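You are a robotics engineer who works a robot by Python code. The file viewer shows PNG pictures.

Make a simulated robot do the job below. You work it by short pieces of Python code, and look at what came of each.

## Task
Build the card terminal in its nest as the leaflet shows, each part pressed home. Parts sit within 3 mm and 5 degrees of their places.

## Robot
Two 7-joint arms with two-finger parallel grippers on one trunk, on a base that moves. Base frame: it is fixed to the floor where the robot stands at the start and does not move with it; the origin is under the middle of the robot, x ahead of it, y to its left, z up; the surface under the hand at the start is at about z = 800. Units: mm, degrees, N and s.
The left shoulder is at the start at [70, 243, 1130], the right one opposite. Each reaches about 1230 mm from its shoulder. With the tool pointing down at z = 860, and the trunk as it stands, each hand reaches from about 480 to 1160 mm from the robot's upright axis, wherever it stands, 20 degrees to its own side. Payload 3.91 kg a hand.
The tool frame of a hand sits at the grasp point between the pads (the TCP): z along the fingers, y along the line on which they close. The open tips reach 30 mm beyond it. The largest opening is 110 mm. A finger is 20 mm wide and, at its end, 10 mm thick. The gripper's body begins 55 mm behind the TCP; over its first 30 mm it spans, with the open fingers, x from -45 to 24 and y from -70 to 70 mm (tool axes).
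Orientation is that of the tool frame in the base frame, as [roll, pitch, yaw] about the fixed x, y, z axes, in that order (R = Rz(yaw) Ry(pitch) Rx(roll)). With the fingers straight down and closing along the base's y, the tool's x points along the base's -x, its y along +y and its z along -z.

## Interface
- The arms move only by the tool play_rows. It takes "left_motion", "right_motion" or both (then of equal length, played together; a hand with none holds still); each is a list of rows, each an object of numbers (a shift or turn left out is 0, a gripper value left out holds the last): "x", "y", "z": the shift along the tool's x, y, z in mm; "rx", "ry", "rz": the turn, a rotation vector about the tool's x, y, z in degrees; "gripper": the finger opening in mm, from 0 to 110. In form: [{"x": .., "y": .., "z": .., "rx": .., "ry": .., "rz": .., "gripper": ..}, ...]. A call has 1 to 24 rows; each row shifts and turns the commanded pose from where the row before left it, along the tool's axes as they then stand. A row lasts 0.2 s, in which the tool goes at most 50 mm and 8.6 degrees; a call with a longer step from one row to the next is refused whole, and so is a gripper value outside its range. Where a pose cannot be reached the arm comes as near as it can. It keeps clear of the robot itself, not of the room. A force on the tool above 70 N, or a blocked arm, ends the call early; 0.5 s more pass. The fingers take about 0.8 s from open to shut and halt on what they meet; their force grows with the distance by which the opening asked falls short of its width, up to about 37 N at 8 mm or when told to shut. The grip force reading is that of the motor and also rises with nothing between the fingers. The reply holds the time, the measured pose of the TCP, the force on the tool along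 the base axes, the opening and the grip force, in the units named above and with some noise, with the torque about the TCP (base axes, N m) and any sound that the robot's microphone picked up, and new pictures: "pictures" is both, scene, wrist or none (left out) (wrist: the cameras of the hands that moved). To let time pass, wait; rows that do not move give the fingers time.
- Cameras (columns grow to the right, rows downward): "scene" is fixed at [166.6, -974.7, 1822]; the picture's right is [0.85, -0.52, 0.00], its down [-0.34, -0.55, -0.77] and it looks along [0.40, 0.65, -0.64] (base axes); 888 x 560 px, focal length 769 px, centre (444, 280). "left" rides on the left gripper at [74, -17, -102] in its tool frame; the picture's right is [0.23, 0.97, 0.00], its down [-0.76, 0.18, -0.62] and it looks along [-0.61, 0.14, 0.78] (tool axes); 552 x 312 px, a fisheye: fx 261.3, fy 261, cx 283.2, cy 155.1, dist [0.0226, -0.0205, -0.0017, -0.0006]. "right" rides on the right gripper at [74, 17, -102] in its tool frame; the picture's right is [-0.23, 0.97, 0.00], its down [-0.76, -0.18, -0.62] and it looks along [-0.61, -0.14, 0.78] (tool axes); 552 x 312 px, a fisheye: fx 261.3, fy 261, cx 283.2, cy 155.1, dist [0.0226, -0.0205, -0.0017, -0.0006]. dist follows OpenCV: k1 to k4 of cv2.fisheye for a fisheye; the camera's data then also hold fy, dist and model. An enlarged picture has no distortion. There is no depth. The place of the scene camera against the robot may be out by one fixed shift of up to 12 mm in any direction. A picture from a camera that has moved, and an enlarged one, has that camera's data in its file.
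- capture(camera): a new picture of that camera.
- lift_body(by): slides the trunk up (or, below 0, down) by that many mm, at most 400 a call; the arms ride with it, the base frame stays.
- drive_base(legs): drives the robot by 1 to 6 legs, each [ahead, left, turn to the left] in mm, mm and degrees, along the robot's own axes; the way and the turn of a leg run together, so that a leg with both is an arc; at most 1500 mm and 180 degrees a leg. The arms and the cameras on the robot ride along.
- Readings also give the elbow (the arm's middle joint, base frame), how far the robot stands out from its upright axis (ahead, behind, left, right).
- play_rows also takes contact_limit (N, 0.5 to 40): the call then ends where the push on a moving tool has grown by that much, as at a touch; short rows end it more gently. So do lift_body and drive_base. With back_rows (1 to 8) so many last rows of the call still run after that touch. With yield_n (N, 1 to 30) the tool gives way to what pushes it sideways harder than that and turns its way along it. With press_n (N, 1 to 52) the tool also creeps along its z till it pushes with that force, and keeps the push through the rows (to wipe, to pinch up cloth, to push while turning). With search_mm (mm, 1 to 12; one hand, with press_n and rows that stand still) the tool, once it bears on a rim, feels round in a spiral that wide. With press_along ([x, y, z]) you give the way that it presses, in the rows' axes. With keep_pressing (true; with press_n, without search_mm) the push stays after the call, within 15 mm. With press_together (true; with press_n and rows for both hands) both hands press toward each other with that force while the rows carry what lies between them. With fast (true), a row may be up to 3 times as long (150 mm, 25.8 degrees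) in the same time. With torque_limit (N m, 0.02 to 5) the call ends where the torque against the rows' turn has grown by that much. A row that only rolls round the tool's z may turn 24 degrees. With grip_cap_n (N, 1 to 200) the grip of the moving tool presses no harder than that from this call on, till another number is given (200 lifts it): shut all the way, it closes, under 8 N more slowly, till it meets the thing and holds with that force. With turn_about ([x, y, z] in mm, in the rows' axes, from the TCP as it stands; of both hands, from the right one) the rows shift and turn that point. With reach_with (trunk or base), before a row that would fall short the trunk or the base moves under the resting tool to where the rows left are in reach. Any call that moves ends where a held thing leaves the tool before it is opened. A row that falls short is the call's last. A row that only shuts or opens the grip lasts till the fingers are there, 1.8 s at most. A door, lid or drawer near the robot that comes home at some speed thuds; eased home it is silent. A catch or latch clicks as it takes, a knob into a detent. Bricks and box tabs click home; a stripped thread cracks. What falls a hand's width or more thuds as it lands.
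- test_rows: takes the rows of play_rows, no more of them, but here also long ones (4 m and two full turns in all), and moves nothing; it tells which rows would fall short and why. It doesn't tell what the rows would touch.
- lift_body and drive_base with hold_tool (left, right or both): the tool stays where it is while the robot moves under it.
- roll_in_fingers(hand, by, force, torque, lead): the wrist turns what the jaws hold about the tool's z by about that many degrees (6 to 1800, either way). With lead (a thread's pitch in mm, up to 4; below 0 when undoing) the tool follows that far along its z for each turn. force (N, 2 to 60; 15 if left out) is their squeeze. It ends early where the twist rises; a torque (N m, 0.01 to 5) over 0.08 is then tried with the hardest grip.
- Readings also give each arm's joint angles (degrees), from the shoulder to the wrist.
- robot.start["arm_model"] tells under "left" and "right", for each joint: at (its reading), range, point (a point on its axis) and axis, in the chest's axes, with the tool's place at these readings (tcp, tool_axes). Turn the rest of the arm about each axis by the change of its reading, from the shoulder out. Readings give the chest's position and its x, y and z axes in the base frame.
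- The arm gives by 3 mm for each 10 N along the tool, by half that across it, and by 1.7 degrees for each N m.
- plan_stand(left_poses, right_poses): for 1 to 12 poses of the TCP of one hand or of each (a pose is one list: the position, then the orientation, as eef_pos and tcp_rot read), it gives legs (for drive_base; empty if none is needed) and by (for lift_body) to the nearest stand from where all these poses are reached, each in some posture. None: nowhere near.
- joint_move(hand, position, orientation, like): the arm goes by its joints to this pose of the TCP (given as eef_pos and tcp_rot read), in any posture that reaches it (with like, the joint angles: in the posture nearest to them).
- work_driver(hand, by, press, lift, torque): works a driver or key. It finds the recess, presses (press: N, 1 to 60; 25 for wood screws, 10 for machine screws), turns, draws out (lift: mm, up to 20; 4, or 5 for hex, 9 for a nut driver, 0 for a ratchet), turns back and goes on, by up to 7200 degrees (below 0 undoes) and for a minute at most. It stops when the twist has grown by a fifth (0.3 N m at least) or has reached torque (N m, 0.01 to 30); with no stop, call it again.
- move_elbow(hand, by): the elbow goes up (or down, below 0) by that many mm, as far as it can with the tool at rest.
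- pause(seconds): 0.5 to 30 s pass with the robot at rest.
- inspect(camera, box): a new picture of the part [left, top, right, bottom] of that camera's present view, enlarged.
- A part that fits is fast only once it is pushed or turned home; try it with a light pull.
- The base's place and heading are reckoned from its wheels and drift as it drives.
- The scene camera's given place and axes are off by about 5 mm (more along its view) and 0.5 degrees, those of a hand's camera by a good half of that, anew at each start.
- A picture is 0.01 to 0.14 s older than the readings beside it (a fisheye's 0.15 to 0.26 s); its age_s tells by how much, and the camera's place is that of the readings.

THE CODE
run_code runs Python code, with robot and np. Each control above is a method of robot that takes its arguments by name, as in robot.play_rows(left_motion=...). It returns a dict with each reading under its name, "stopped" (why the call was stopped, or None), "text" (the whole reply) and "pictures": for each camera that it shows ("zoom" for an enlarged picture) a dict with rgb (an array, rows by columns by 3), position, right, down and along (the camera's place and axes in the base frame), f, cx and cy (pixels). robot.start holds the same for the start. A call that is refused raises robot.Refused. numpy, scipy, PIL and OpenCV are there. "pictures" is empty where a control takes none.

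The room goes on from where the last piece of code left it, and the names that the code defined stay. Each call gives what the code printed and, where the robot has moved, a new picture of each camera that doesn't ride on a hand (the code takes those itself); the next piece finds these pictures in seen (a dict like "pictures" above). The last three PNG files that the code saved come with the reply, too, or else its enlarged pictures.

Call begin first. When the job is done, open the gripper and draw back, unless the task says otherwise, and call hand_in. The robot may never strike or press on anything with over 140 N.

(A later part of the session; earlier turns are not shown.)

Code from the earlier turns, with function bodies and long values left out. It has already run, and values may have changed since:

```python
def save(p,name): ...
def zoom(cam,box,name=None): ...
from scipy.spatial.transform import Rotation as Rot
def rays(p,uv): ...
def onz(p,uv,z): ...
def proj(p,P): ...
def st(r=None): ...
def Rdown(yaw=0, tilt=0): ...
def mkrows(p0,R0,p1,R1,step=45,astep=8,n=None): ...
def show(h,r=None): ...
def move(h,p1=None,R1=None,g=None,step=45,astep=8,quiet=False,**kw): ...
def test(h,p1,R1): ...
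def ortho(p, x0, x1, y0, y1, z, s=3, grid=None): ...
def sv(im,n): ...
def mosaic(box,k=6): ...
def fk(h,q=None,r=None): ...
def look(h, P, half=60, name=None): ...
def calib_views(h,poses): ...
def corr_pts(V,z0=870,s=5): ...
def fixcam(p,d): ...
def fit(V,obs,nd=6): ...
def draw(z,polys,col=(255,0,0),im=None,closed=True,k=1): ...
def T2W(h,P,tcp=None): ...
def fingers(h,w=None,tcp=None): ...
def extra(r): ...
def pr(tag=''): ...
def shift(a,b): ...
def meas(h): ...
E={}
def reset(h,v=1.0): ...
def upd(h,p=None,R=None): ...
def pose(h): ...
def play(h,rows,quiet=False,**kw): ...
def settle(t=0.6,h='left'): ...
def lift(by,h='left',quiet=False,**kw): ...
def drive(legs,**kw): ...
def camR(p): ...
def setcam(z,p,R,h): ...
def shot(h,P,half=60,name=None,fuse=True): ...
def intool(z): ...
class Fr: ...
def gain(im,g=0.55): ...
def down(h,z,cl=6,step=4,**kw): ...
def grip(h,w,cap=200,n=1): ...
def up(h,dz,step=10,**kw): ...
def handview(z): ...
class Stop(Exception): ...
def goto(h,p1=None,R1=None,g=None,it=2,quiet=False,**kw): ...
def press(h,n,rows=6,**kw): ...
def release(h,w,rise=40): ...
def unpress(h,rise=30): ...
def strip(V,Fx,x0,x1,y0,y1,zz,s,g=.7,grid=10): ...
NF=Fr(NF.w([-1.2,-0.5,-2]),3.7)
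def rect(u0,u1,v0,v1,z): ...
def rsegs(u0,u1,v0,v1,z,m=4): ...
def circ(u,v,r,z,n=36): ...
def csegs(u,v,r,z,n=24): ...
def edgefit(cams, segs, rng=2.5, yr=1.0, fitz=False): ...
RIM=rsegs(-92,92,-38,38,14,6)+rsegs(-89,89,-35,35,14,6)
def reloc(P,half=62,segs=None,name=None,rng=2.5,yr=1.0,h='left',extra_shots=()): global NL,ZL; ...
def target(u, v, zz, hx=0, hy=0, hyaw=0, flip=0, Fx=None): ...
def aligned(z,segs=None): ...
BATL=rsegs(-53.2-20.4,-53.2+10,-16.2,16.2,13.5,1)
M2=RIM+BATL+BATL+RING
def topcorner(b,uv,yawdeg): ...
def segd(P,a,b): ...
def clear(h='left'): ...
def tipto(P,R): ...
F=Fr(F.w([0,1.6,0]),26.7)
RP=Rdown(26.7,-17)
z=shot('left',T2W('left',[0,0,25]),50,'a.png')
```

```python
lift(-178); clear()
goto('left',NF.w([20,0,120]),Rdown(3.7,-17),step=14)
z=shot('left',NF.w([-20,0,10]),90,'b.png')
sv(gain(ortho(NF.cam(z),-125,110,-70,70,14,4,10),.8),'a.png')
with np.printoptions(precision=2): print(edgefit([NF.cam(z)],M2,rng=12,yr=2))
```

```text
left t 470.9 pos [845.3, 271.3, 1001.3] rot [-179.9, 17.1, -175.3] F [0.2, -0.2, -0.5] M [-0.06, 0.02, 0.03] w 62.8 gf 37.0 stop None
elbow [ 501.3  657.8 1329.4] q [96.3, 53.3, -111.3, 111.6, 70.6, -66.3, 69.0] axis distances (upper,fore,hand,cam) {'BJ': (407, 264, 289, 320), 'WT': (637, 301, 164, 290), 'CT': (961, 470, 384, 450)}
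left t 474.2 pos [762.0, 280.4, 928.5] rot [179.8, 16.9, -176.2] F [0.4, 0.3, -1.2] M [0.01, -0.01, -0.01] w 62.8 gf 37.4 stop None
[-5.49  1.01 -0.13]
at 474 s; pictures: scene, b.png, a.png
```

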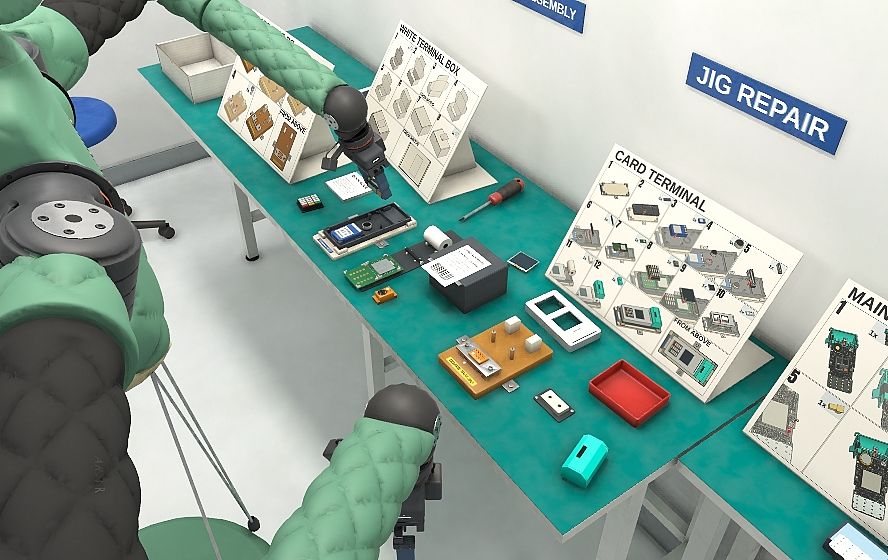

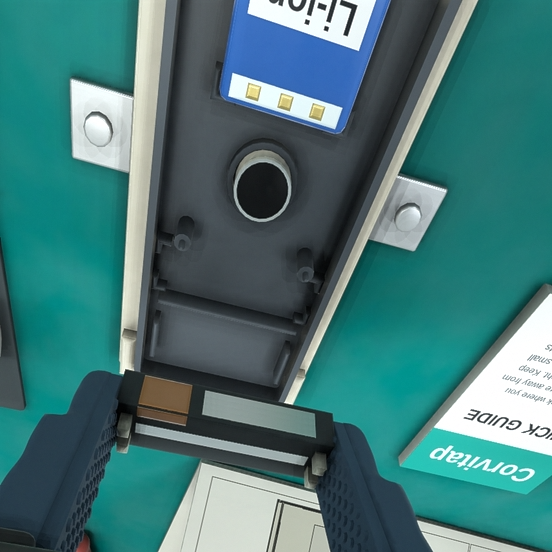

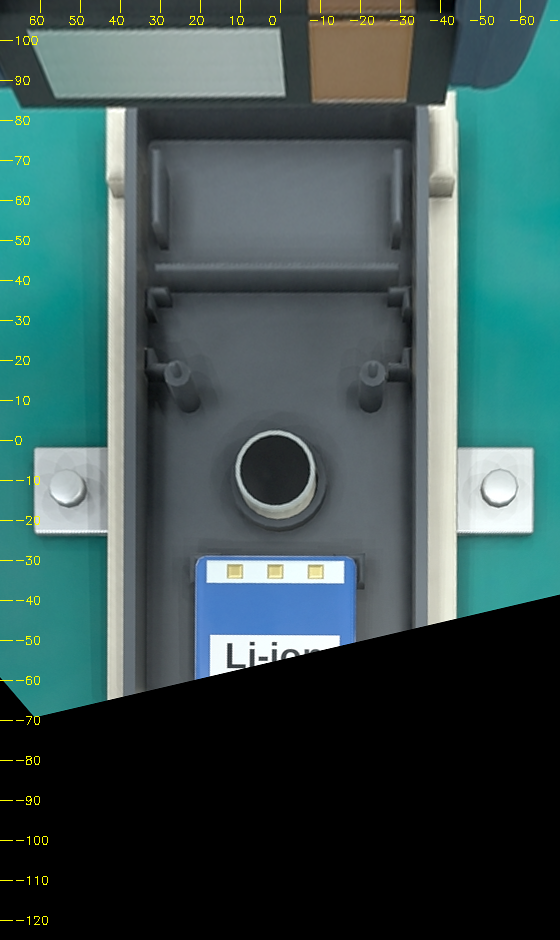

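```python
NF=Fr(NF.w([-5.3,0.8,0]),3.65); print(NF.o)
RP=Rdown(0,-17)
goto('left',[880,190,940],RP,step=14,it=1)
goto('left',[995,115,900],RP,step=14,it=1); clear()
goto('left',[995,115,848],RP,step=8,it=1)
r=down('left',830,cl=3,step=2)
z=shot('left',T2W('left',[0,0,25]),50,'a.png')
look('scene',T2W('left',[0,0,25]),45,'b.png');
```

```text
[737.  278.9 808. ]
left t 477.5 pos [880.6, 188.3, 940.3] rot [180.0, 17.0, 180.0] F [-0.3, 1.2, -1.2] M [-0.02, 0.01, 0.01] w 62.8 gf 37.1 stop None
left t 481.2 pos [995.4, 114.0, 899.8] rot [-180.0, 17.3, 180.0] F [-0.1, 1.0, 0.1] M [0.0, -0.03, 0.04] w 62.8 gf 36.9 stop None
elbow [ 637.2  479.5 1270. ] q [86.7, 29.4, -109.5, 83.6, 72.8, -59.3, 62.6] axis distances (upper,fore,hand,cam) {'BJ': (286, 256, 460, 473), 'WT': (482, 215, 188, 230), 'CT': (743, 234, 163, 217)}
left t 483.5 pos [994.2, 114.8, 847.9] rot [-180.0, 17.3, 180.0] F [0.0, -0.3, -0.7] M [0.02, 0.03, -0.01] w 62.8 gf 37.4 stop None
   > stopped in row 9 (left hand): the force on the tool changed by as much as was asked; the commanded pose now lies on the row's line, as far along as the tool got
left t 485.8 pos [994.8, 114.0, 834.3] rot [-180.0, 17.3, 180.0] F [0.0, 1.1, 0.4] M [0.0, 0.02, 0.0] w 62.8 gf 36.6 stop stopped in row 9 (left hand): the force on the tool changed by as much as was asked; the commanded pose now lies on the row's line, as far along as the tool got
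left t 485.8 pos [994.8, 114.0, 834.3] rot [-180.0, 17.3, 180.0] F [0.0, 1.1, 0.4] M [0.0, 0.02, 0.0] w 62.8 gf 36.6 stop stopped in row 9 (left hand): the force on the tool changed by as much as was asked; the commanded pose now lies on the row's line, as far along as the tool got
at 486 s; pictures: scene, a.png, b.png
```

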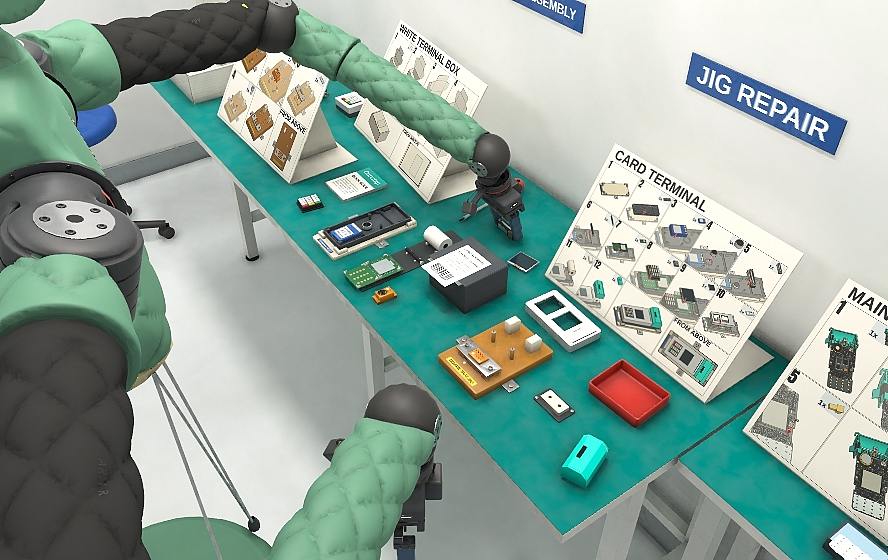

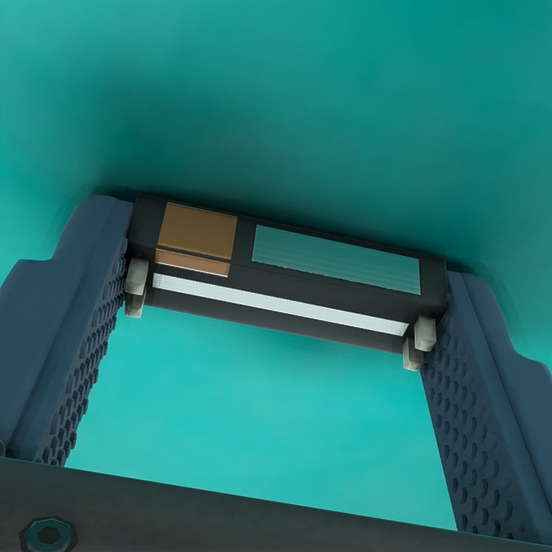

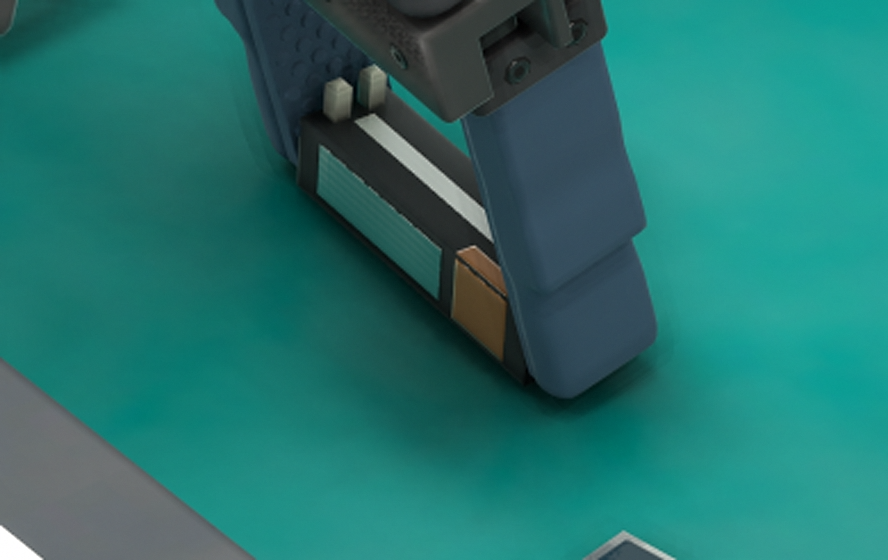

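```python
release('left',80,45)
F=Fr([1002,114.5,800],0)
goto('left',F.w([0,0,85]),Rdown(0),it=1,g=60)
PR=[shot('left',F.w([0,0,10]),48)]
goto('left',F.w([0,0,80]),Rdown(-90),it=2); clear()
PR.append(shot('left',F.w([0,0,10]),48,'b.png'))
sv(np.vstack([strip(PR,F,-22,22,-42,42,zz,9,.7,5) for zz in (16,0)]),'a.png')
```

```text
left t 486.8 pos [994.3, 114.0, 834.3] rot [-180.0, 17.3, 179.9] F [0.7, 0.3, 1.1] M [0.02, -0.02, 0.03] w 79.6 gf 0.0 stop None
left t 489.6 pos [994.7, 114.0, 880.7] rot [-180.0, 17.2, 180.0] F [0.1, 0.2, -0.4] M [0.0, 0.0, 0.04] w 79.6 gf 0.1 stop None
left t 491.2 pos [1003.4, 114.4, 886.8] rot [-179.8, -0.2, 179.9] F [0.1, 0.2, -0.1] M [0.0, 0.0, 0.01] w 59.8 gf 0.1 stop None
left t 495.2 pos [1003.2, 115.3, 879.6] rot [-179.7, 0.2, 90.2] F [0.3, 0.3, 0.3] M [0.02, 0.02, 0.01] w 59.8 gf 0.1 stop None
elbow [ 653.   441.3 1241.4] q [84.1, 25.1, -106.1, 71.5, 90.8, -70.4, -42.3] axis distances (upper,fore,hand,cam) {'BJ': (270, 251, 479, 414), 'WT': (452, 177, 185, 115), 'CT': (697, 192, 161, 247)}
at 495 s; pictures: scene, b.png, a.png
```

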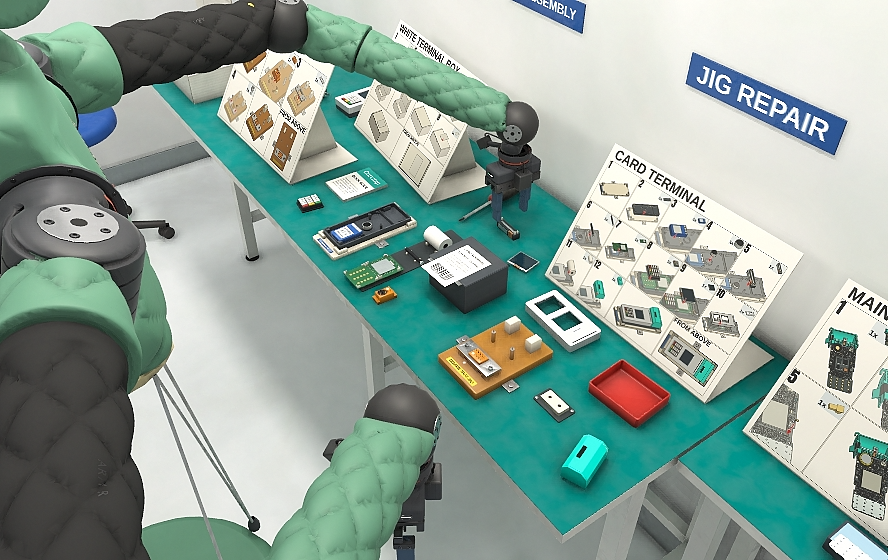

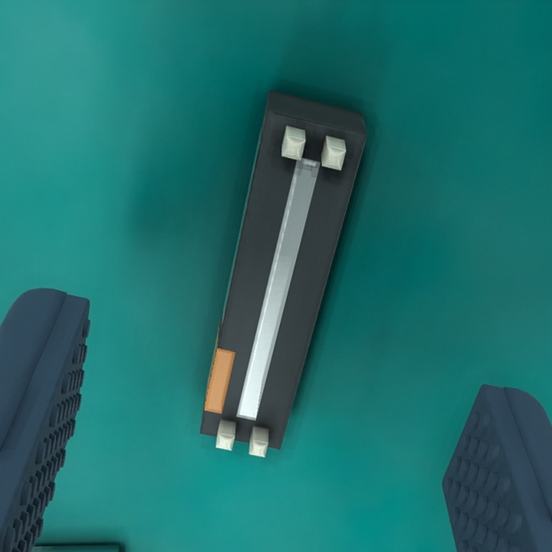

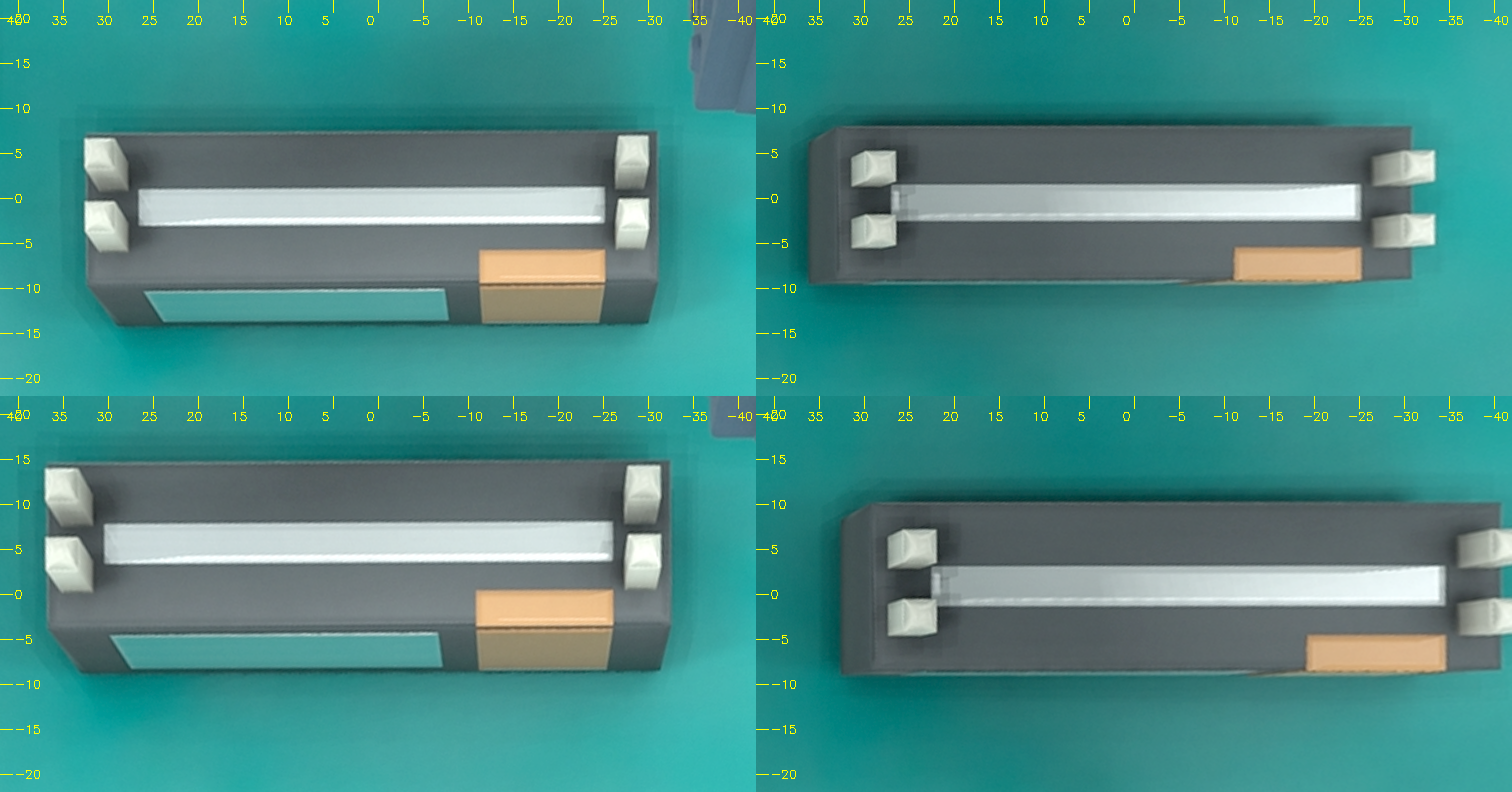

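```python
goto('left',F.w([-0.4,0.6,55]),Rdown(-90),g=32,step=10)
goto('left',F.w([-0.4,0.6,38.3]),Rdown(-90),step=3,contact_limit=4)
grip('left',0)
up('left',20,step=5)
z=shot('left',T2W('left',[0,0,24]),42,'b.png')
HV=handview(z)
def prn_segs(zt): return rsegs(-32,32,-8.5,8.5,zt,1)+rsegs(-26,26,-2,2,zt+0.3,0.5)[:2]
with np.printoptions(precision=2):
    for zt in (6,6.5,7,7.5): print(zt,edgefit([HV],prn_segs(zt)))
    print(edgefit([HV],prn_segs(6.5),fitz=True))
sv(np.hstack([gain(ortho(HV,-42,42,-22,22,zz,10,5),.7) for zz in (6.5,-8.5)]),'a.png')
```

```text
left t 496.8 pos [1002.3, 114.6, 854.3] rot [-179.9, -0.1, 90.2] F [0.2, 0.7, 0.1] M [0.03, -0.04, 0.01] w 31.8 gf 0.0 stop None
left t 498.8 pos [1001.9, 115.1, 837.9] rot [-179.9, -0.1, 90.2] F [-0.2, -0.4, 0.2] M [0.01, 0.0, 0.02] w 31.8 gf 0.0 stop None
left t 500.1 pos [1001.5, 114.9, 837.6] rot [-180.0, -0.2, 89.7] F [-0.6, -0.3, 0.0] M [-0.02, 0.0, 0.01] w 15.8 gf 37.2 stop None
left t 501.9 pos [1002.0, 114.5, 858.3] rot [-180.0, -0.2, 89.7] F [-0.2, -0.1, -0.6] M [-0.01, 0.0, -0.02] w 15.8 gf 37.1 stop None
6 [1.69 0.57 0.95]
6.5 [1.51 0.52 0.98]
7 [1.43 0.26 0.4 ]
7.5 [1.28 0.2  0.38]
[ 1.58  0.55  0.97 -0.17]
at 502 s; pictures: scene, b.png, a.png
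```

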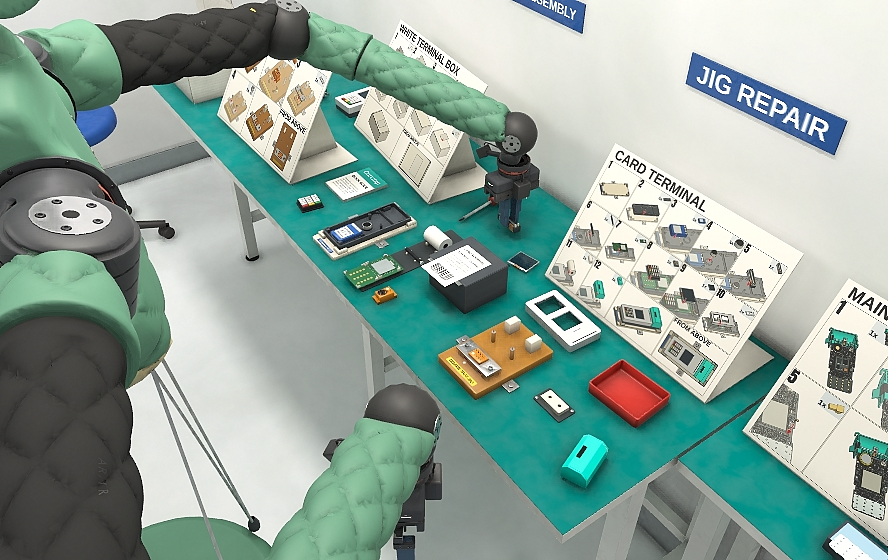

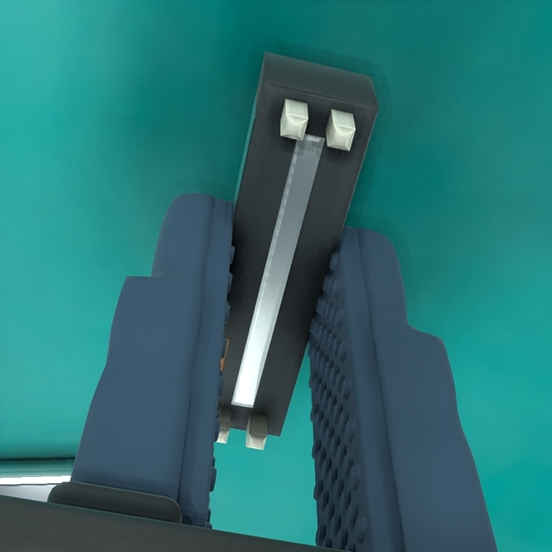

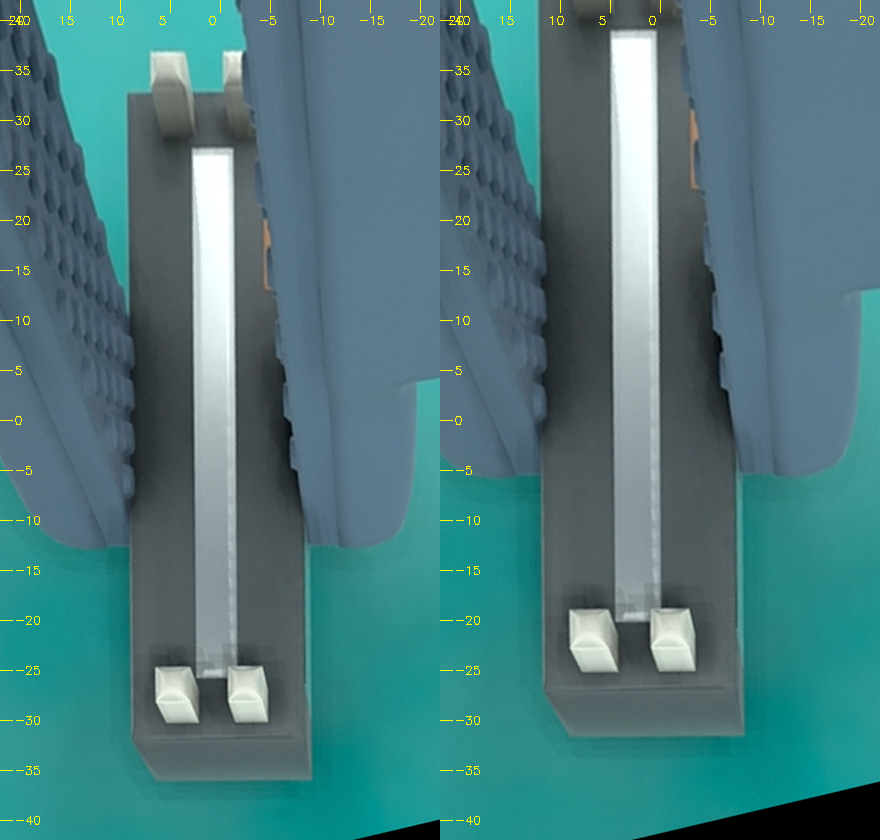

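```python
goto('left',[1000,115,895],Rdown(-90),step=12,it=1)
goto('left',[860,205,895],Rdown(-88),step=14,it=1); clear()
NL=NF
HP=dict(hx=0.35,hy=0.3,hyaw=0.4,flip=-90)
goto('left',*target(35.5,0,80,**HP),step=14,it=1); clear()
goto('left',*target(35.5,0,58,**HP),step=8)
BATS=rsegs(-30.3,-24.7,-17.2,17.2,14,0.5)
M3=RIM+BATL+BATL+csegs(-2,0,10,12)
z=reloc([-25,10,12],55,M3,extra_shots=[([68,10,12],42)])
zz=shot('left',NL.w([35,22,8]),30); zz=setcam(zz,*pose('left'),'left')
sv(gain(draw(NL.cam(z),[rect(-92,92,-38,38,14),rect(-73.6,-43.2,-16.2,16.2,13.5),circ(-2,0,10,12)],k=1.5),.7),'b.png')
sv(gain(draw(NL.cam(zz),[rect(27,44,-32,32,7.5),rect(-89,89,-35,35,14)],k=1.5),.6),'a.png')
```

```text
left t 503.5 pos [1001.0, 113.4, 893.7] rot [-180.0, -0.2, 89.7] F [-0.3, 0.5, 0.8] M [0.02, 0.01, -0.01] w 15.8 gf 36.7 stop None
left t 506.8 pos [860.6, 205.2, 895.8] rot [-180.0, 0.0, 91.8] F [0.2, 0.1, 0.0] M [0.01, 0.02, -0.01] w 15.8 gf 37.2 stop None
elbow [ 572.2  584.7 1266.4] q [85.5, 42.4, -107.8, 97.8, 83.4, -69.5, -30.6] axis distances (upper,fore,hand,cam) {'BJ': (318, 223, 357, 283), 'WT': (541, 212, 137, 164), 'CT': (857, 349, 296, 392)}
left t 509.5 pos [772.1, 280.7, 887.3] rot [-180.0, -0.1, 93.3] F [-0.7, -0.1, 0.1] M [0.0, 0.02, 0.01] w 15.8 gf 37.1 stop None
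elbow [ 494.8  658.  1268.6] q [84.9, 53.8, -109.6, 109.8, 78.2, -68.7, -27.6] axis distances (upper,fore,hand,cam) {'BJ': (377, 222, 273, 203), 'WT': (612, 263, 169, 239), 'CT': (949, 456, 401, 498)}
left t 510.9 pos [771.6, 280.6, 865.4] rot [-180.0, -0.1, 93.3] F [-0.4, -0.1, -1.0] M [0.01, 0.0, 0.01] w 15.8 gf 37.1 stop None
reloc [-0.82  0.65  0.25] hand in nest [35.54 -0.66 57.66]
at 511 s; pictures: scene, b.png, a.png
```

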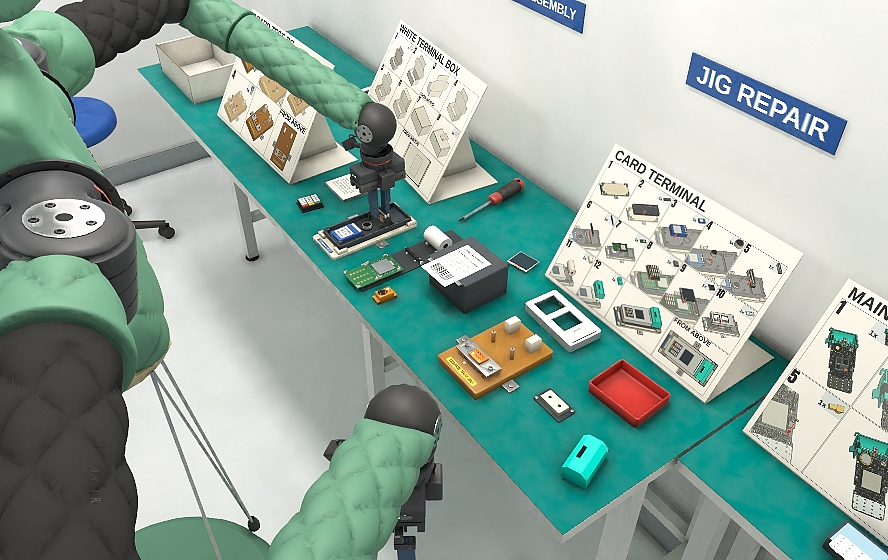

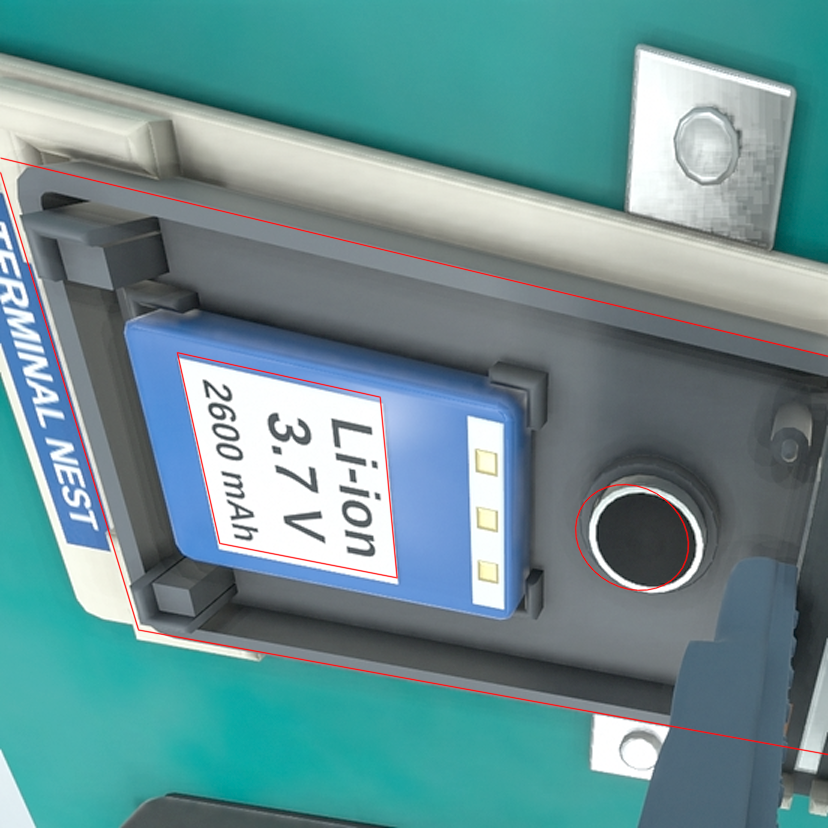

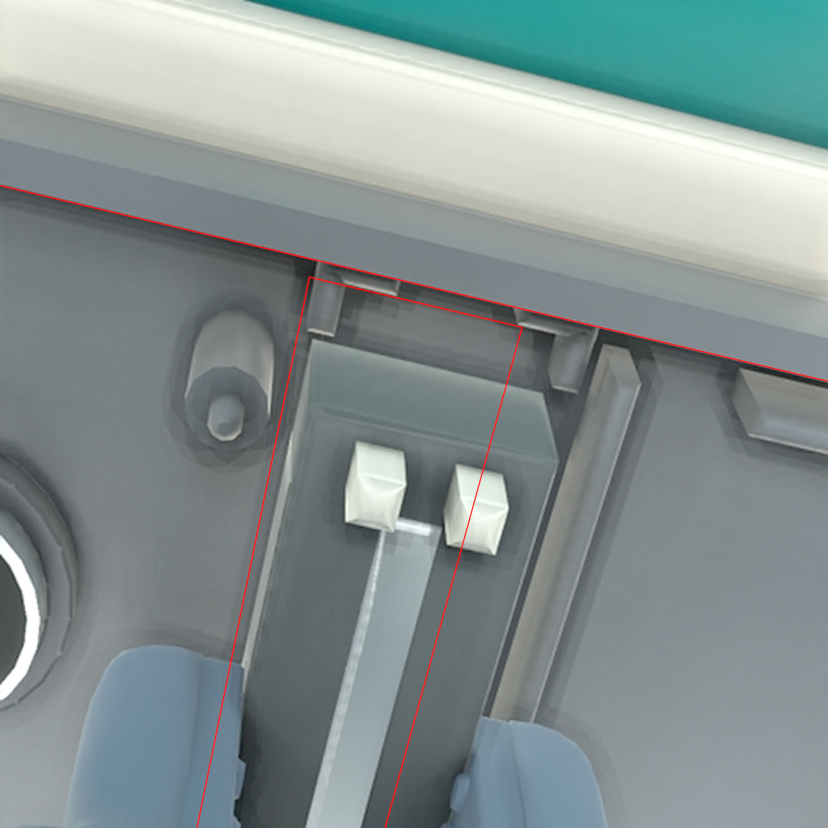

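```python
z1=shot('left',NF.w([-25,10,12]),55); z2=shot('left',NF.w([68,10,12]),42); z3=shot('left',NF.w([35,22,8]),30)
with np.printoptions(precision=2):
    print(edgefit([NF.cam(z1)],BATL,rng=5,yr=0),edgefit([NF.cam(z1)],csegs(-2,0,10,12)+csegs(-2,0,8.9,12),rng=5,yr=0),edgefit([NF.cam(z2)],RIM,rng=5),edgefit([NF.cam(z1),NF.cam(z2)],M3,rng=5,fitz=True))
sv(np.hstack([gain(ortho(NF.cam(q),-105,105,-50,50,14,5,10),.7) for q in (z1,z2,z3)]),'a.png')
```

```text
[-0.8  -0.81 -0.16] [1.6  0.89 2.37] [2.16 0.69 0.14] [-0.8   0.67  0.23  0.15]
at 511 s; pictures: a.png
```

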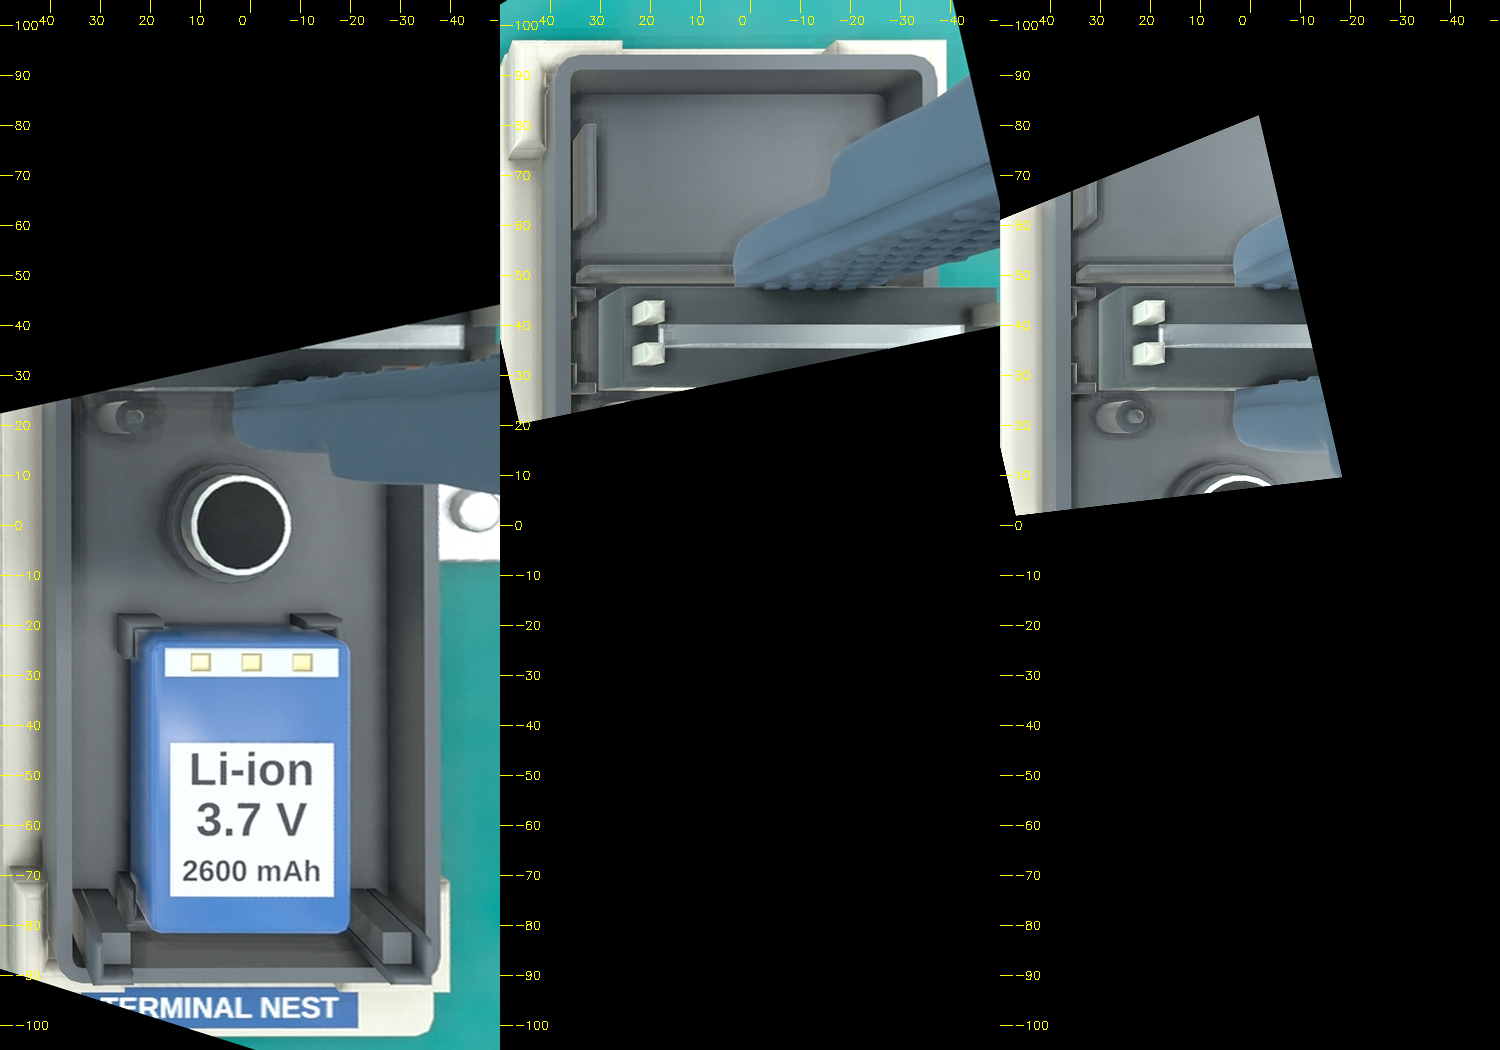

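```python
RIM=rsegs(-92.2,92.2,-38,38,14,6)+rsegs(-89.2,89.2,-35,35,14,6)
def reloc2(shots,segs=None,rng=3,h='left',fitz=True):
    global NL,ZS
    ZS=[shot(h,NF.w(q),hf) for q,hf in shots]
    x=edgefit([NF.cam(z) for z in ZS],RIM if segs is None else segs,rng,1.0,fitz)
    NL=Fr(NF.w([x[0],x[1],x[3] if fitz else 0]),NF.yaw+x[2]); E[h]['v']=0.02; E[h]['va']=0.001
    with np.printoptions(precision=2): print('reloc',x,'hand in nest',NL.l(pose(h)[0]),'yaw',(Rot.from_euler('z',-NL.yaw,degrees=True)*pose(h)[1]*Rdown(0).inv()).as_rotvec(degrees=True))
def snap(P,half,Fx=None):
    z=shot('left',(Fx or NL).w(P),half,fuse=False); return (Fx or NL).cam(setcam(z,*pose('left'),'left'))
NL=Fr(NF.w([2.0,0.8,0]),NF.yaw+0.15)
goto('left',*target(35.5,0,49.5,**HP),step=3,it=1)
reloc2([([-25,10,12],55),([68,10,12],42)])
zz=snap([35,22,8],26)
def inhand(P,hx=0,hy=0,hyaw=0,**k):
    Q=Rot.from_euler('z',hyaw,degrees=True).apply(np.array(P,float))+[hx,hy,0]
    return NL.l(T2W('left',np.c_[-Q[:,0],Q[:,1],30-Q[:,2]]))
im=draw(zz,[rect(26.8,44.2,-32.3,32.3,7.5),rect(-89,89,-35,35,14)],k=1.6)
im=draw(zz,[inhand(rect(-32,32,-8.5,8.5,-8.3),**HP)],(0,255,0),im,k=1.6)
sv(gain(im,.6),'a.png')
look('scene',NF.w([35,0,12]),32,'b.png');
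```

```text
left t 512.3 pos [772.9, 281.9, 856.7] rot [-180.0, -0.1, 93.3] F [1.1, -0.2, 0.1] M [-0.01, 0.03, -0.03] w 15.8 gf 36.6 stop None
reloc [1.82 0.49 0.28 1.3 ] hand in nest [35.32  0.57 48.16] yaw [  0.01   0.01 -90.54]
at 512 s; pictures: scene, a.png, b.png
```

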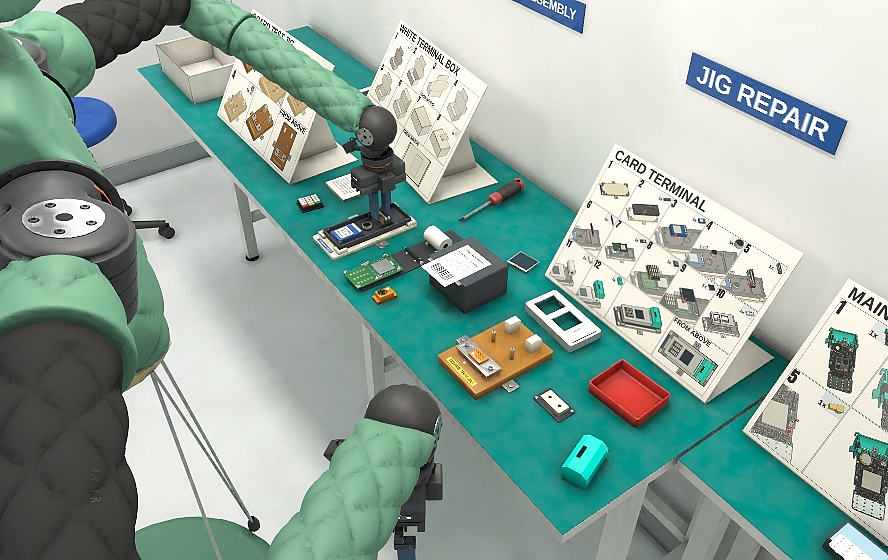

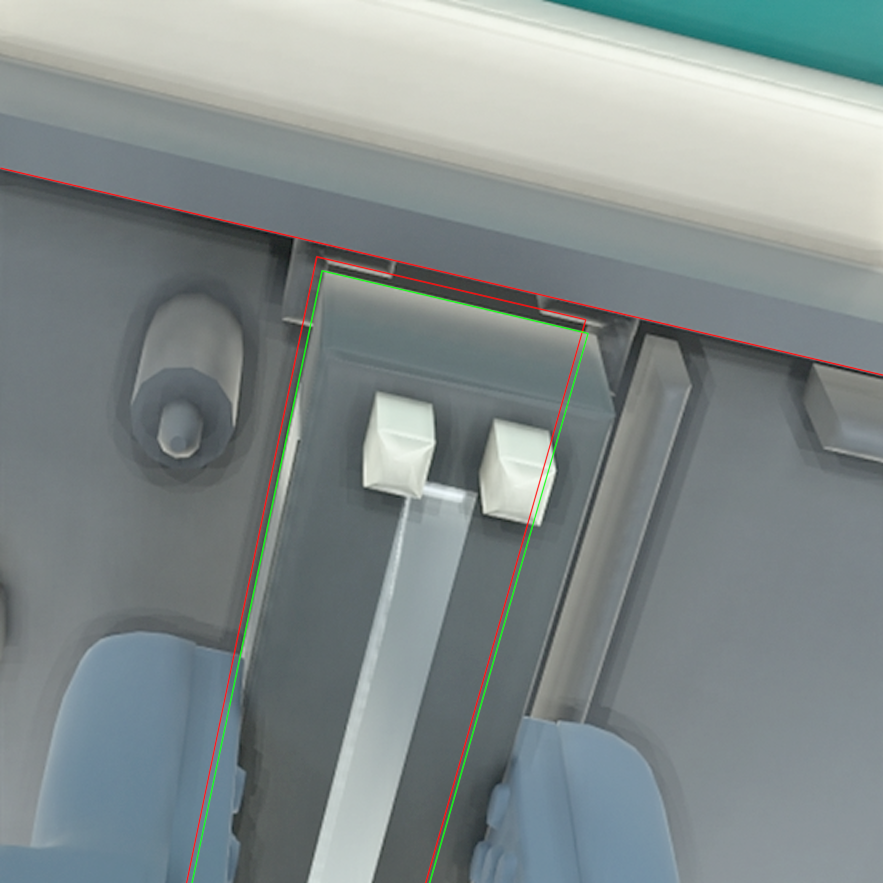

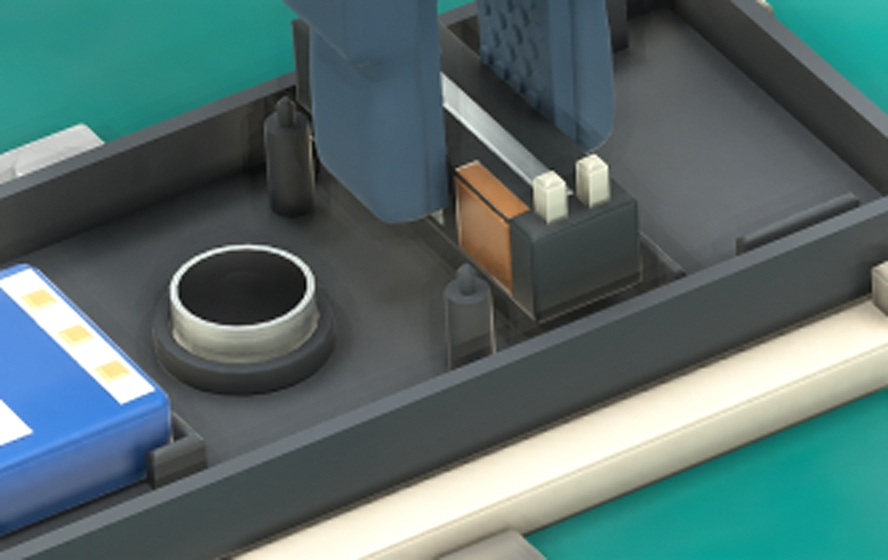

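```python
p,R=target(35.9,0,38,**HP)
r=move('left',p,R,step=1.5,contact_limit=5); print(NL.l(meas('left')[0]))
press('left',10,rows=8)
zz=shot('left',NF.w([35,22,8]),30,'a.png')
look('scene',NF.w([35,0,12]),32,'b.png');
```

```text
left t 513.9 pos [775.4, 282.8, 852.6] rot [-180.0, 0.0, 93.3] F [-0.4, -1.7, 1.2] M [-0.05, 0.01, 0.03] w 15.8 gf 37.0 stop stopped in row 5 (left hand): the force on the tool changed by as much as was asked; the commanded pose now lies on the row's line, as far along as the tool got
   > stopped in row 5 (left hand): the force on the tool changed by as much as was asked; the commanded pose now lies on the row's line, as far along as the tool got
left t 513.9 pos [775.4, 282.8, 852.6] rot [-180.0, 0.0, 93.3] F [-0.4, -1.7, 1.2] M [-0.05, 0.01, 0.03] w 15.8 gf 37.0 stop stopped in row 5 (left hand): the force on the tool changed by as much as was asked; the commanded pose now lies on the row's line, as far along as the tool got
[36.8  0.8 43.3]
left t 515.6 pos [774.0, 281.4, 850.5] rot [179.6, 0.2, 93.5] F [-2.1, -3.2, 9.5] M [-0.11, -0.1, -0.11] w 15.8 gf 36.8 stop None
   nest [37.1  0.2 42.5]
at 516 s; pictures: scene, a.png, b.png
```

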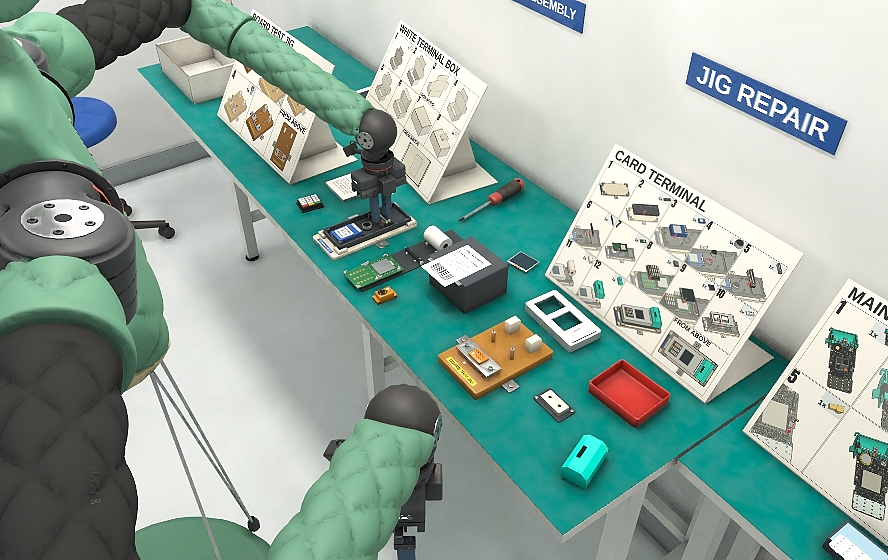

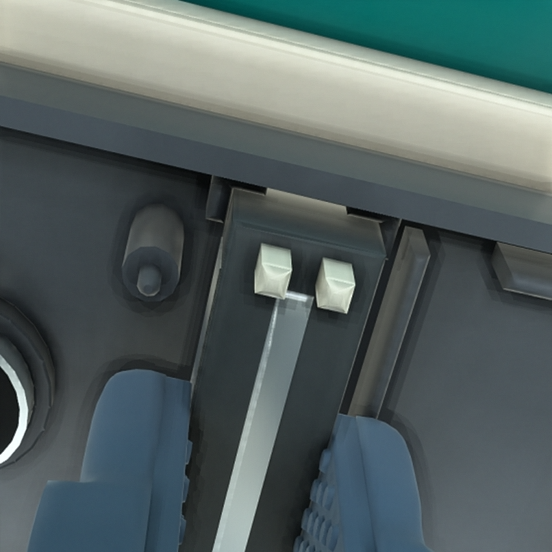

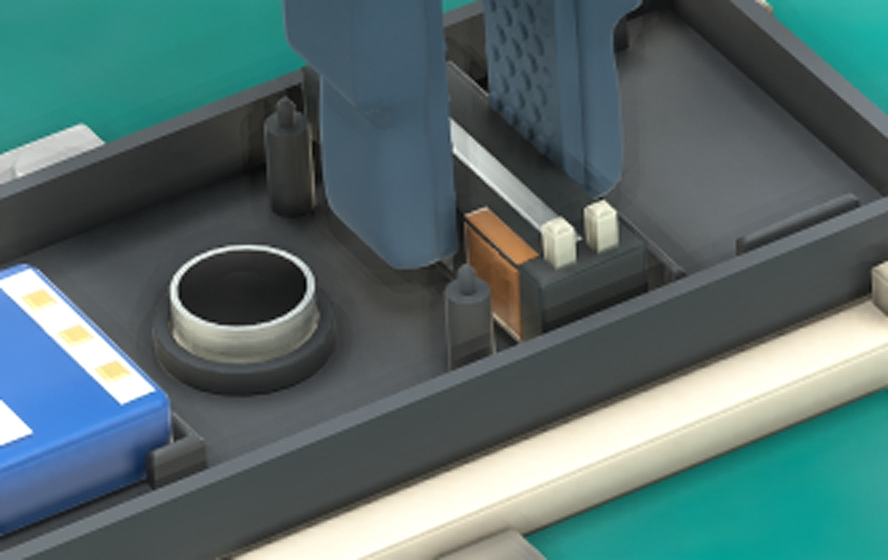

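```python
release('left',24,25)
goto('left',*target(35.5,0,58,flip=-90),g=0,step=5,it=1)
look('scene',NF.w([35,0,12]),32,'a.png');
r=down('left',808+44,cl=4,step=1.5); print(NL.l(meas('left')[0]))
press('left',20,rows=10)
unpress('left',25)
look('scene',NF.w([35,0,12]),32,'b.png');
```

```text
ease [-0.2, -2.5, 2.7] [774.0, 281.5, 850.8]
  ease [-1.1, -2.4, 4.0] [774.0, 281.5, 850.8]
  ease [0.3, -4.0, 0.3] [774.0, 281.6, 851.0]
left t 518.9 pos [773.8, 283.6, 851.0] rot [180.0, 0.0, 93.4] F [-0.1, 1.3, 0.6] M [0.01, -0.04, 0.01] w 24.1 gf 0.2 stop None
left t 521.0 pos [773.0, 281.3, 874.5] rot [180.0, 0.1, 93.4] F [0.7, 0.0, -0.5] M [0.0, -0.01, 0.01] w 24.1 gf 0.2 stop None
left t 522.3 pos [775.5, 281.0, 866.8] rot [-179.9, 0.0, 93.9] F [0.3, 0.3, -0.6] M [-0.02, 0.01, 0.01] w 0.2 gf 29.0 stop None
   > heard: snap
   > stopped in row 11 (left hand): the force on the tool changed by as much as was asked; the commanded pose now lies on the row's line, as far along as the tool got
left t 525.0 pos [775.3, 281.8, 856.0] rot [-179.9, 0.0, 93.9] F [-0.3, 0.1, 0.6] M [0.03, -0.02, 0.01] w 0.2 gf 29.1 stop stopped in row 11 (left hand): the force on the tool changed by as much as was asked; the commanded pose now lies on the row's line, as far along as the tool got
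left t 525.0 pos [775.3, 281.8, 856.0] rot [-179.9, 0.0, 93.9] F [-0.3, 0.1, 0.6] M [0.03, -0.02, 0.01] w 0.2 gf 29.1 stop stopped in row 11 (left hand): the force on the tool changed by as much as was asked; the commanded pose now lies on the row's line, as far along as the tool got
[36.6 -0.2 46.7]
left t 527.2 pos [775.3, 281.6, 855.8] rot [180.0, 0.0, 93.9] F [-2.5, 1.1, 20.0] M [0.05, 0.1, -0.04] w 0.2 gf 29.2 stop None
   nest [38.4  0.3 47.8]
left t 530.0 pos [773.2, 282.2, 883.5] rot [-179.9, 0.0, 93.9] F [0.1, 0.5, -0.6] M [-0.02, 0.03, 0.01] w 0.2 gf 28.1 stop None
at 530 s; pictures: scene, a.png, b.png
```

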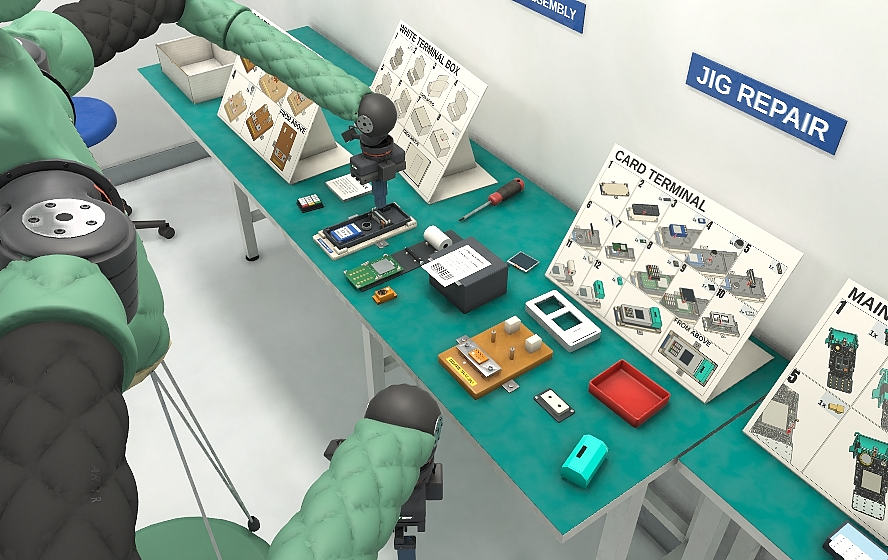

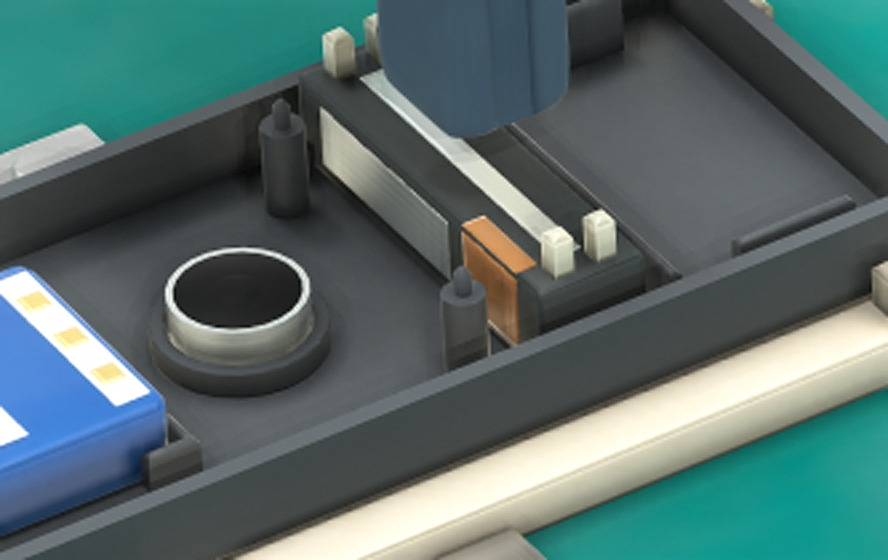

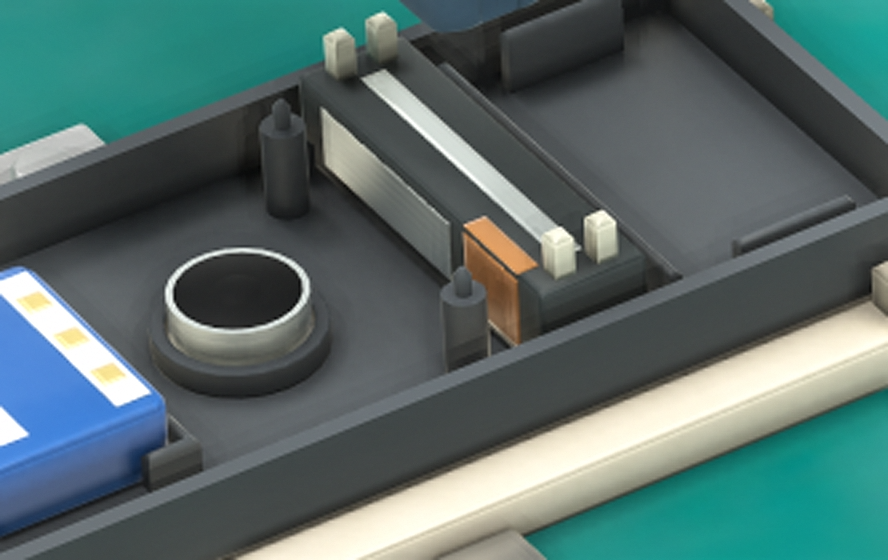

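```python
goto('left',NF.w([45,-35,78]),Rdown(-86.3),g=70)
reloc2([([-25,0,12],55),([68,0,12],42)]); C1=snap([35,0,20],42)
goto('left',NF.w([75,0,80]),Rdown(3.7))
reloc2([([0,0,12],50),([62,0,12],50)]); C2=snap([35,0,20],42)
sv(np.vstack([np.hstack([gain(ortho(q,15,56,-42,42,zz,9,5),.7) for q in (C1,C2)]) for zz in (17.5,24)]),'a.png')
goto('left',[790,150,890],Rdown(3.7),g=60)
RL=[shot('left',[775,145,812],48,'b.png')]
```

```text
left t 532.5 pos [784.8, 248.3, 887.2] rot [180.0, 0.0, 93.9] F [0.3, -0.4, -0.5] M [-0.02, 0.01, 0.01] w 69.7 gf 0.1 stop None
reloc [-0.    0.46  0.04  0.4 ] hand in nest [ 45.37 -35.05  78.13] yaw [  0.01  -0.01 -89.89]
left t 536.6 pos [813.2, 283.9, 887.7] rot [180.0, 0.2, -176.4] F [0.1, 0.5, 0.3] M [-0.02, -0.01, 0.02] w 69.7 gf 0.1 stop None
reloc [-0.44  0.03  0.11  1.09] hand in nest [75.77 -0.11 79.07] yaw [ 0.03 -0.02 -0.07]
left t 539.4 pos [790.2, 149.0, 890.5] rot [180.0, 0.1, -176.4] F [-0.3, -0.4, -0.7] M [-0.05, 0.0, 0.0] w 59.4 gf 0.1 stop None
at 539 s; pictures: scene, a.png, b.png
```

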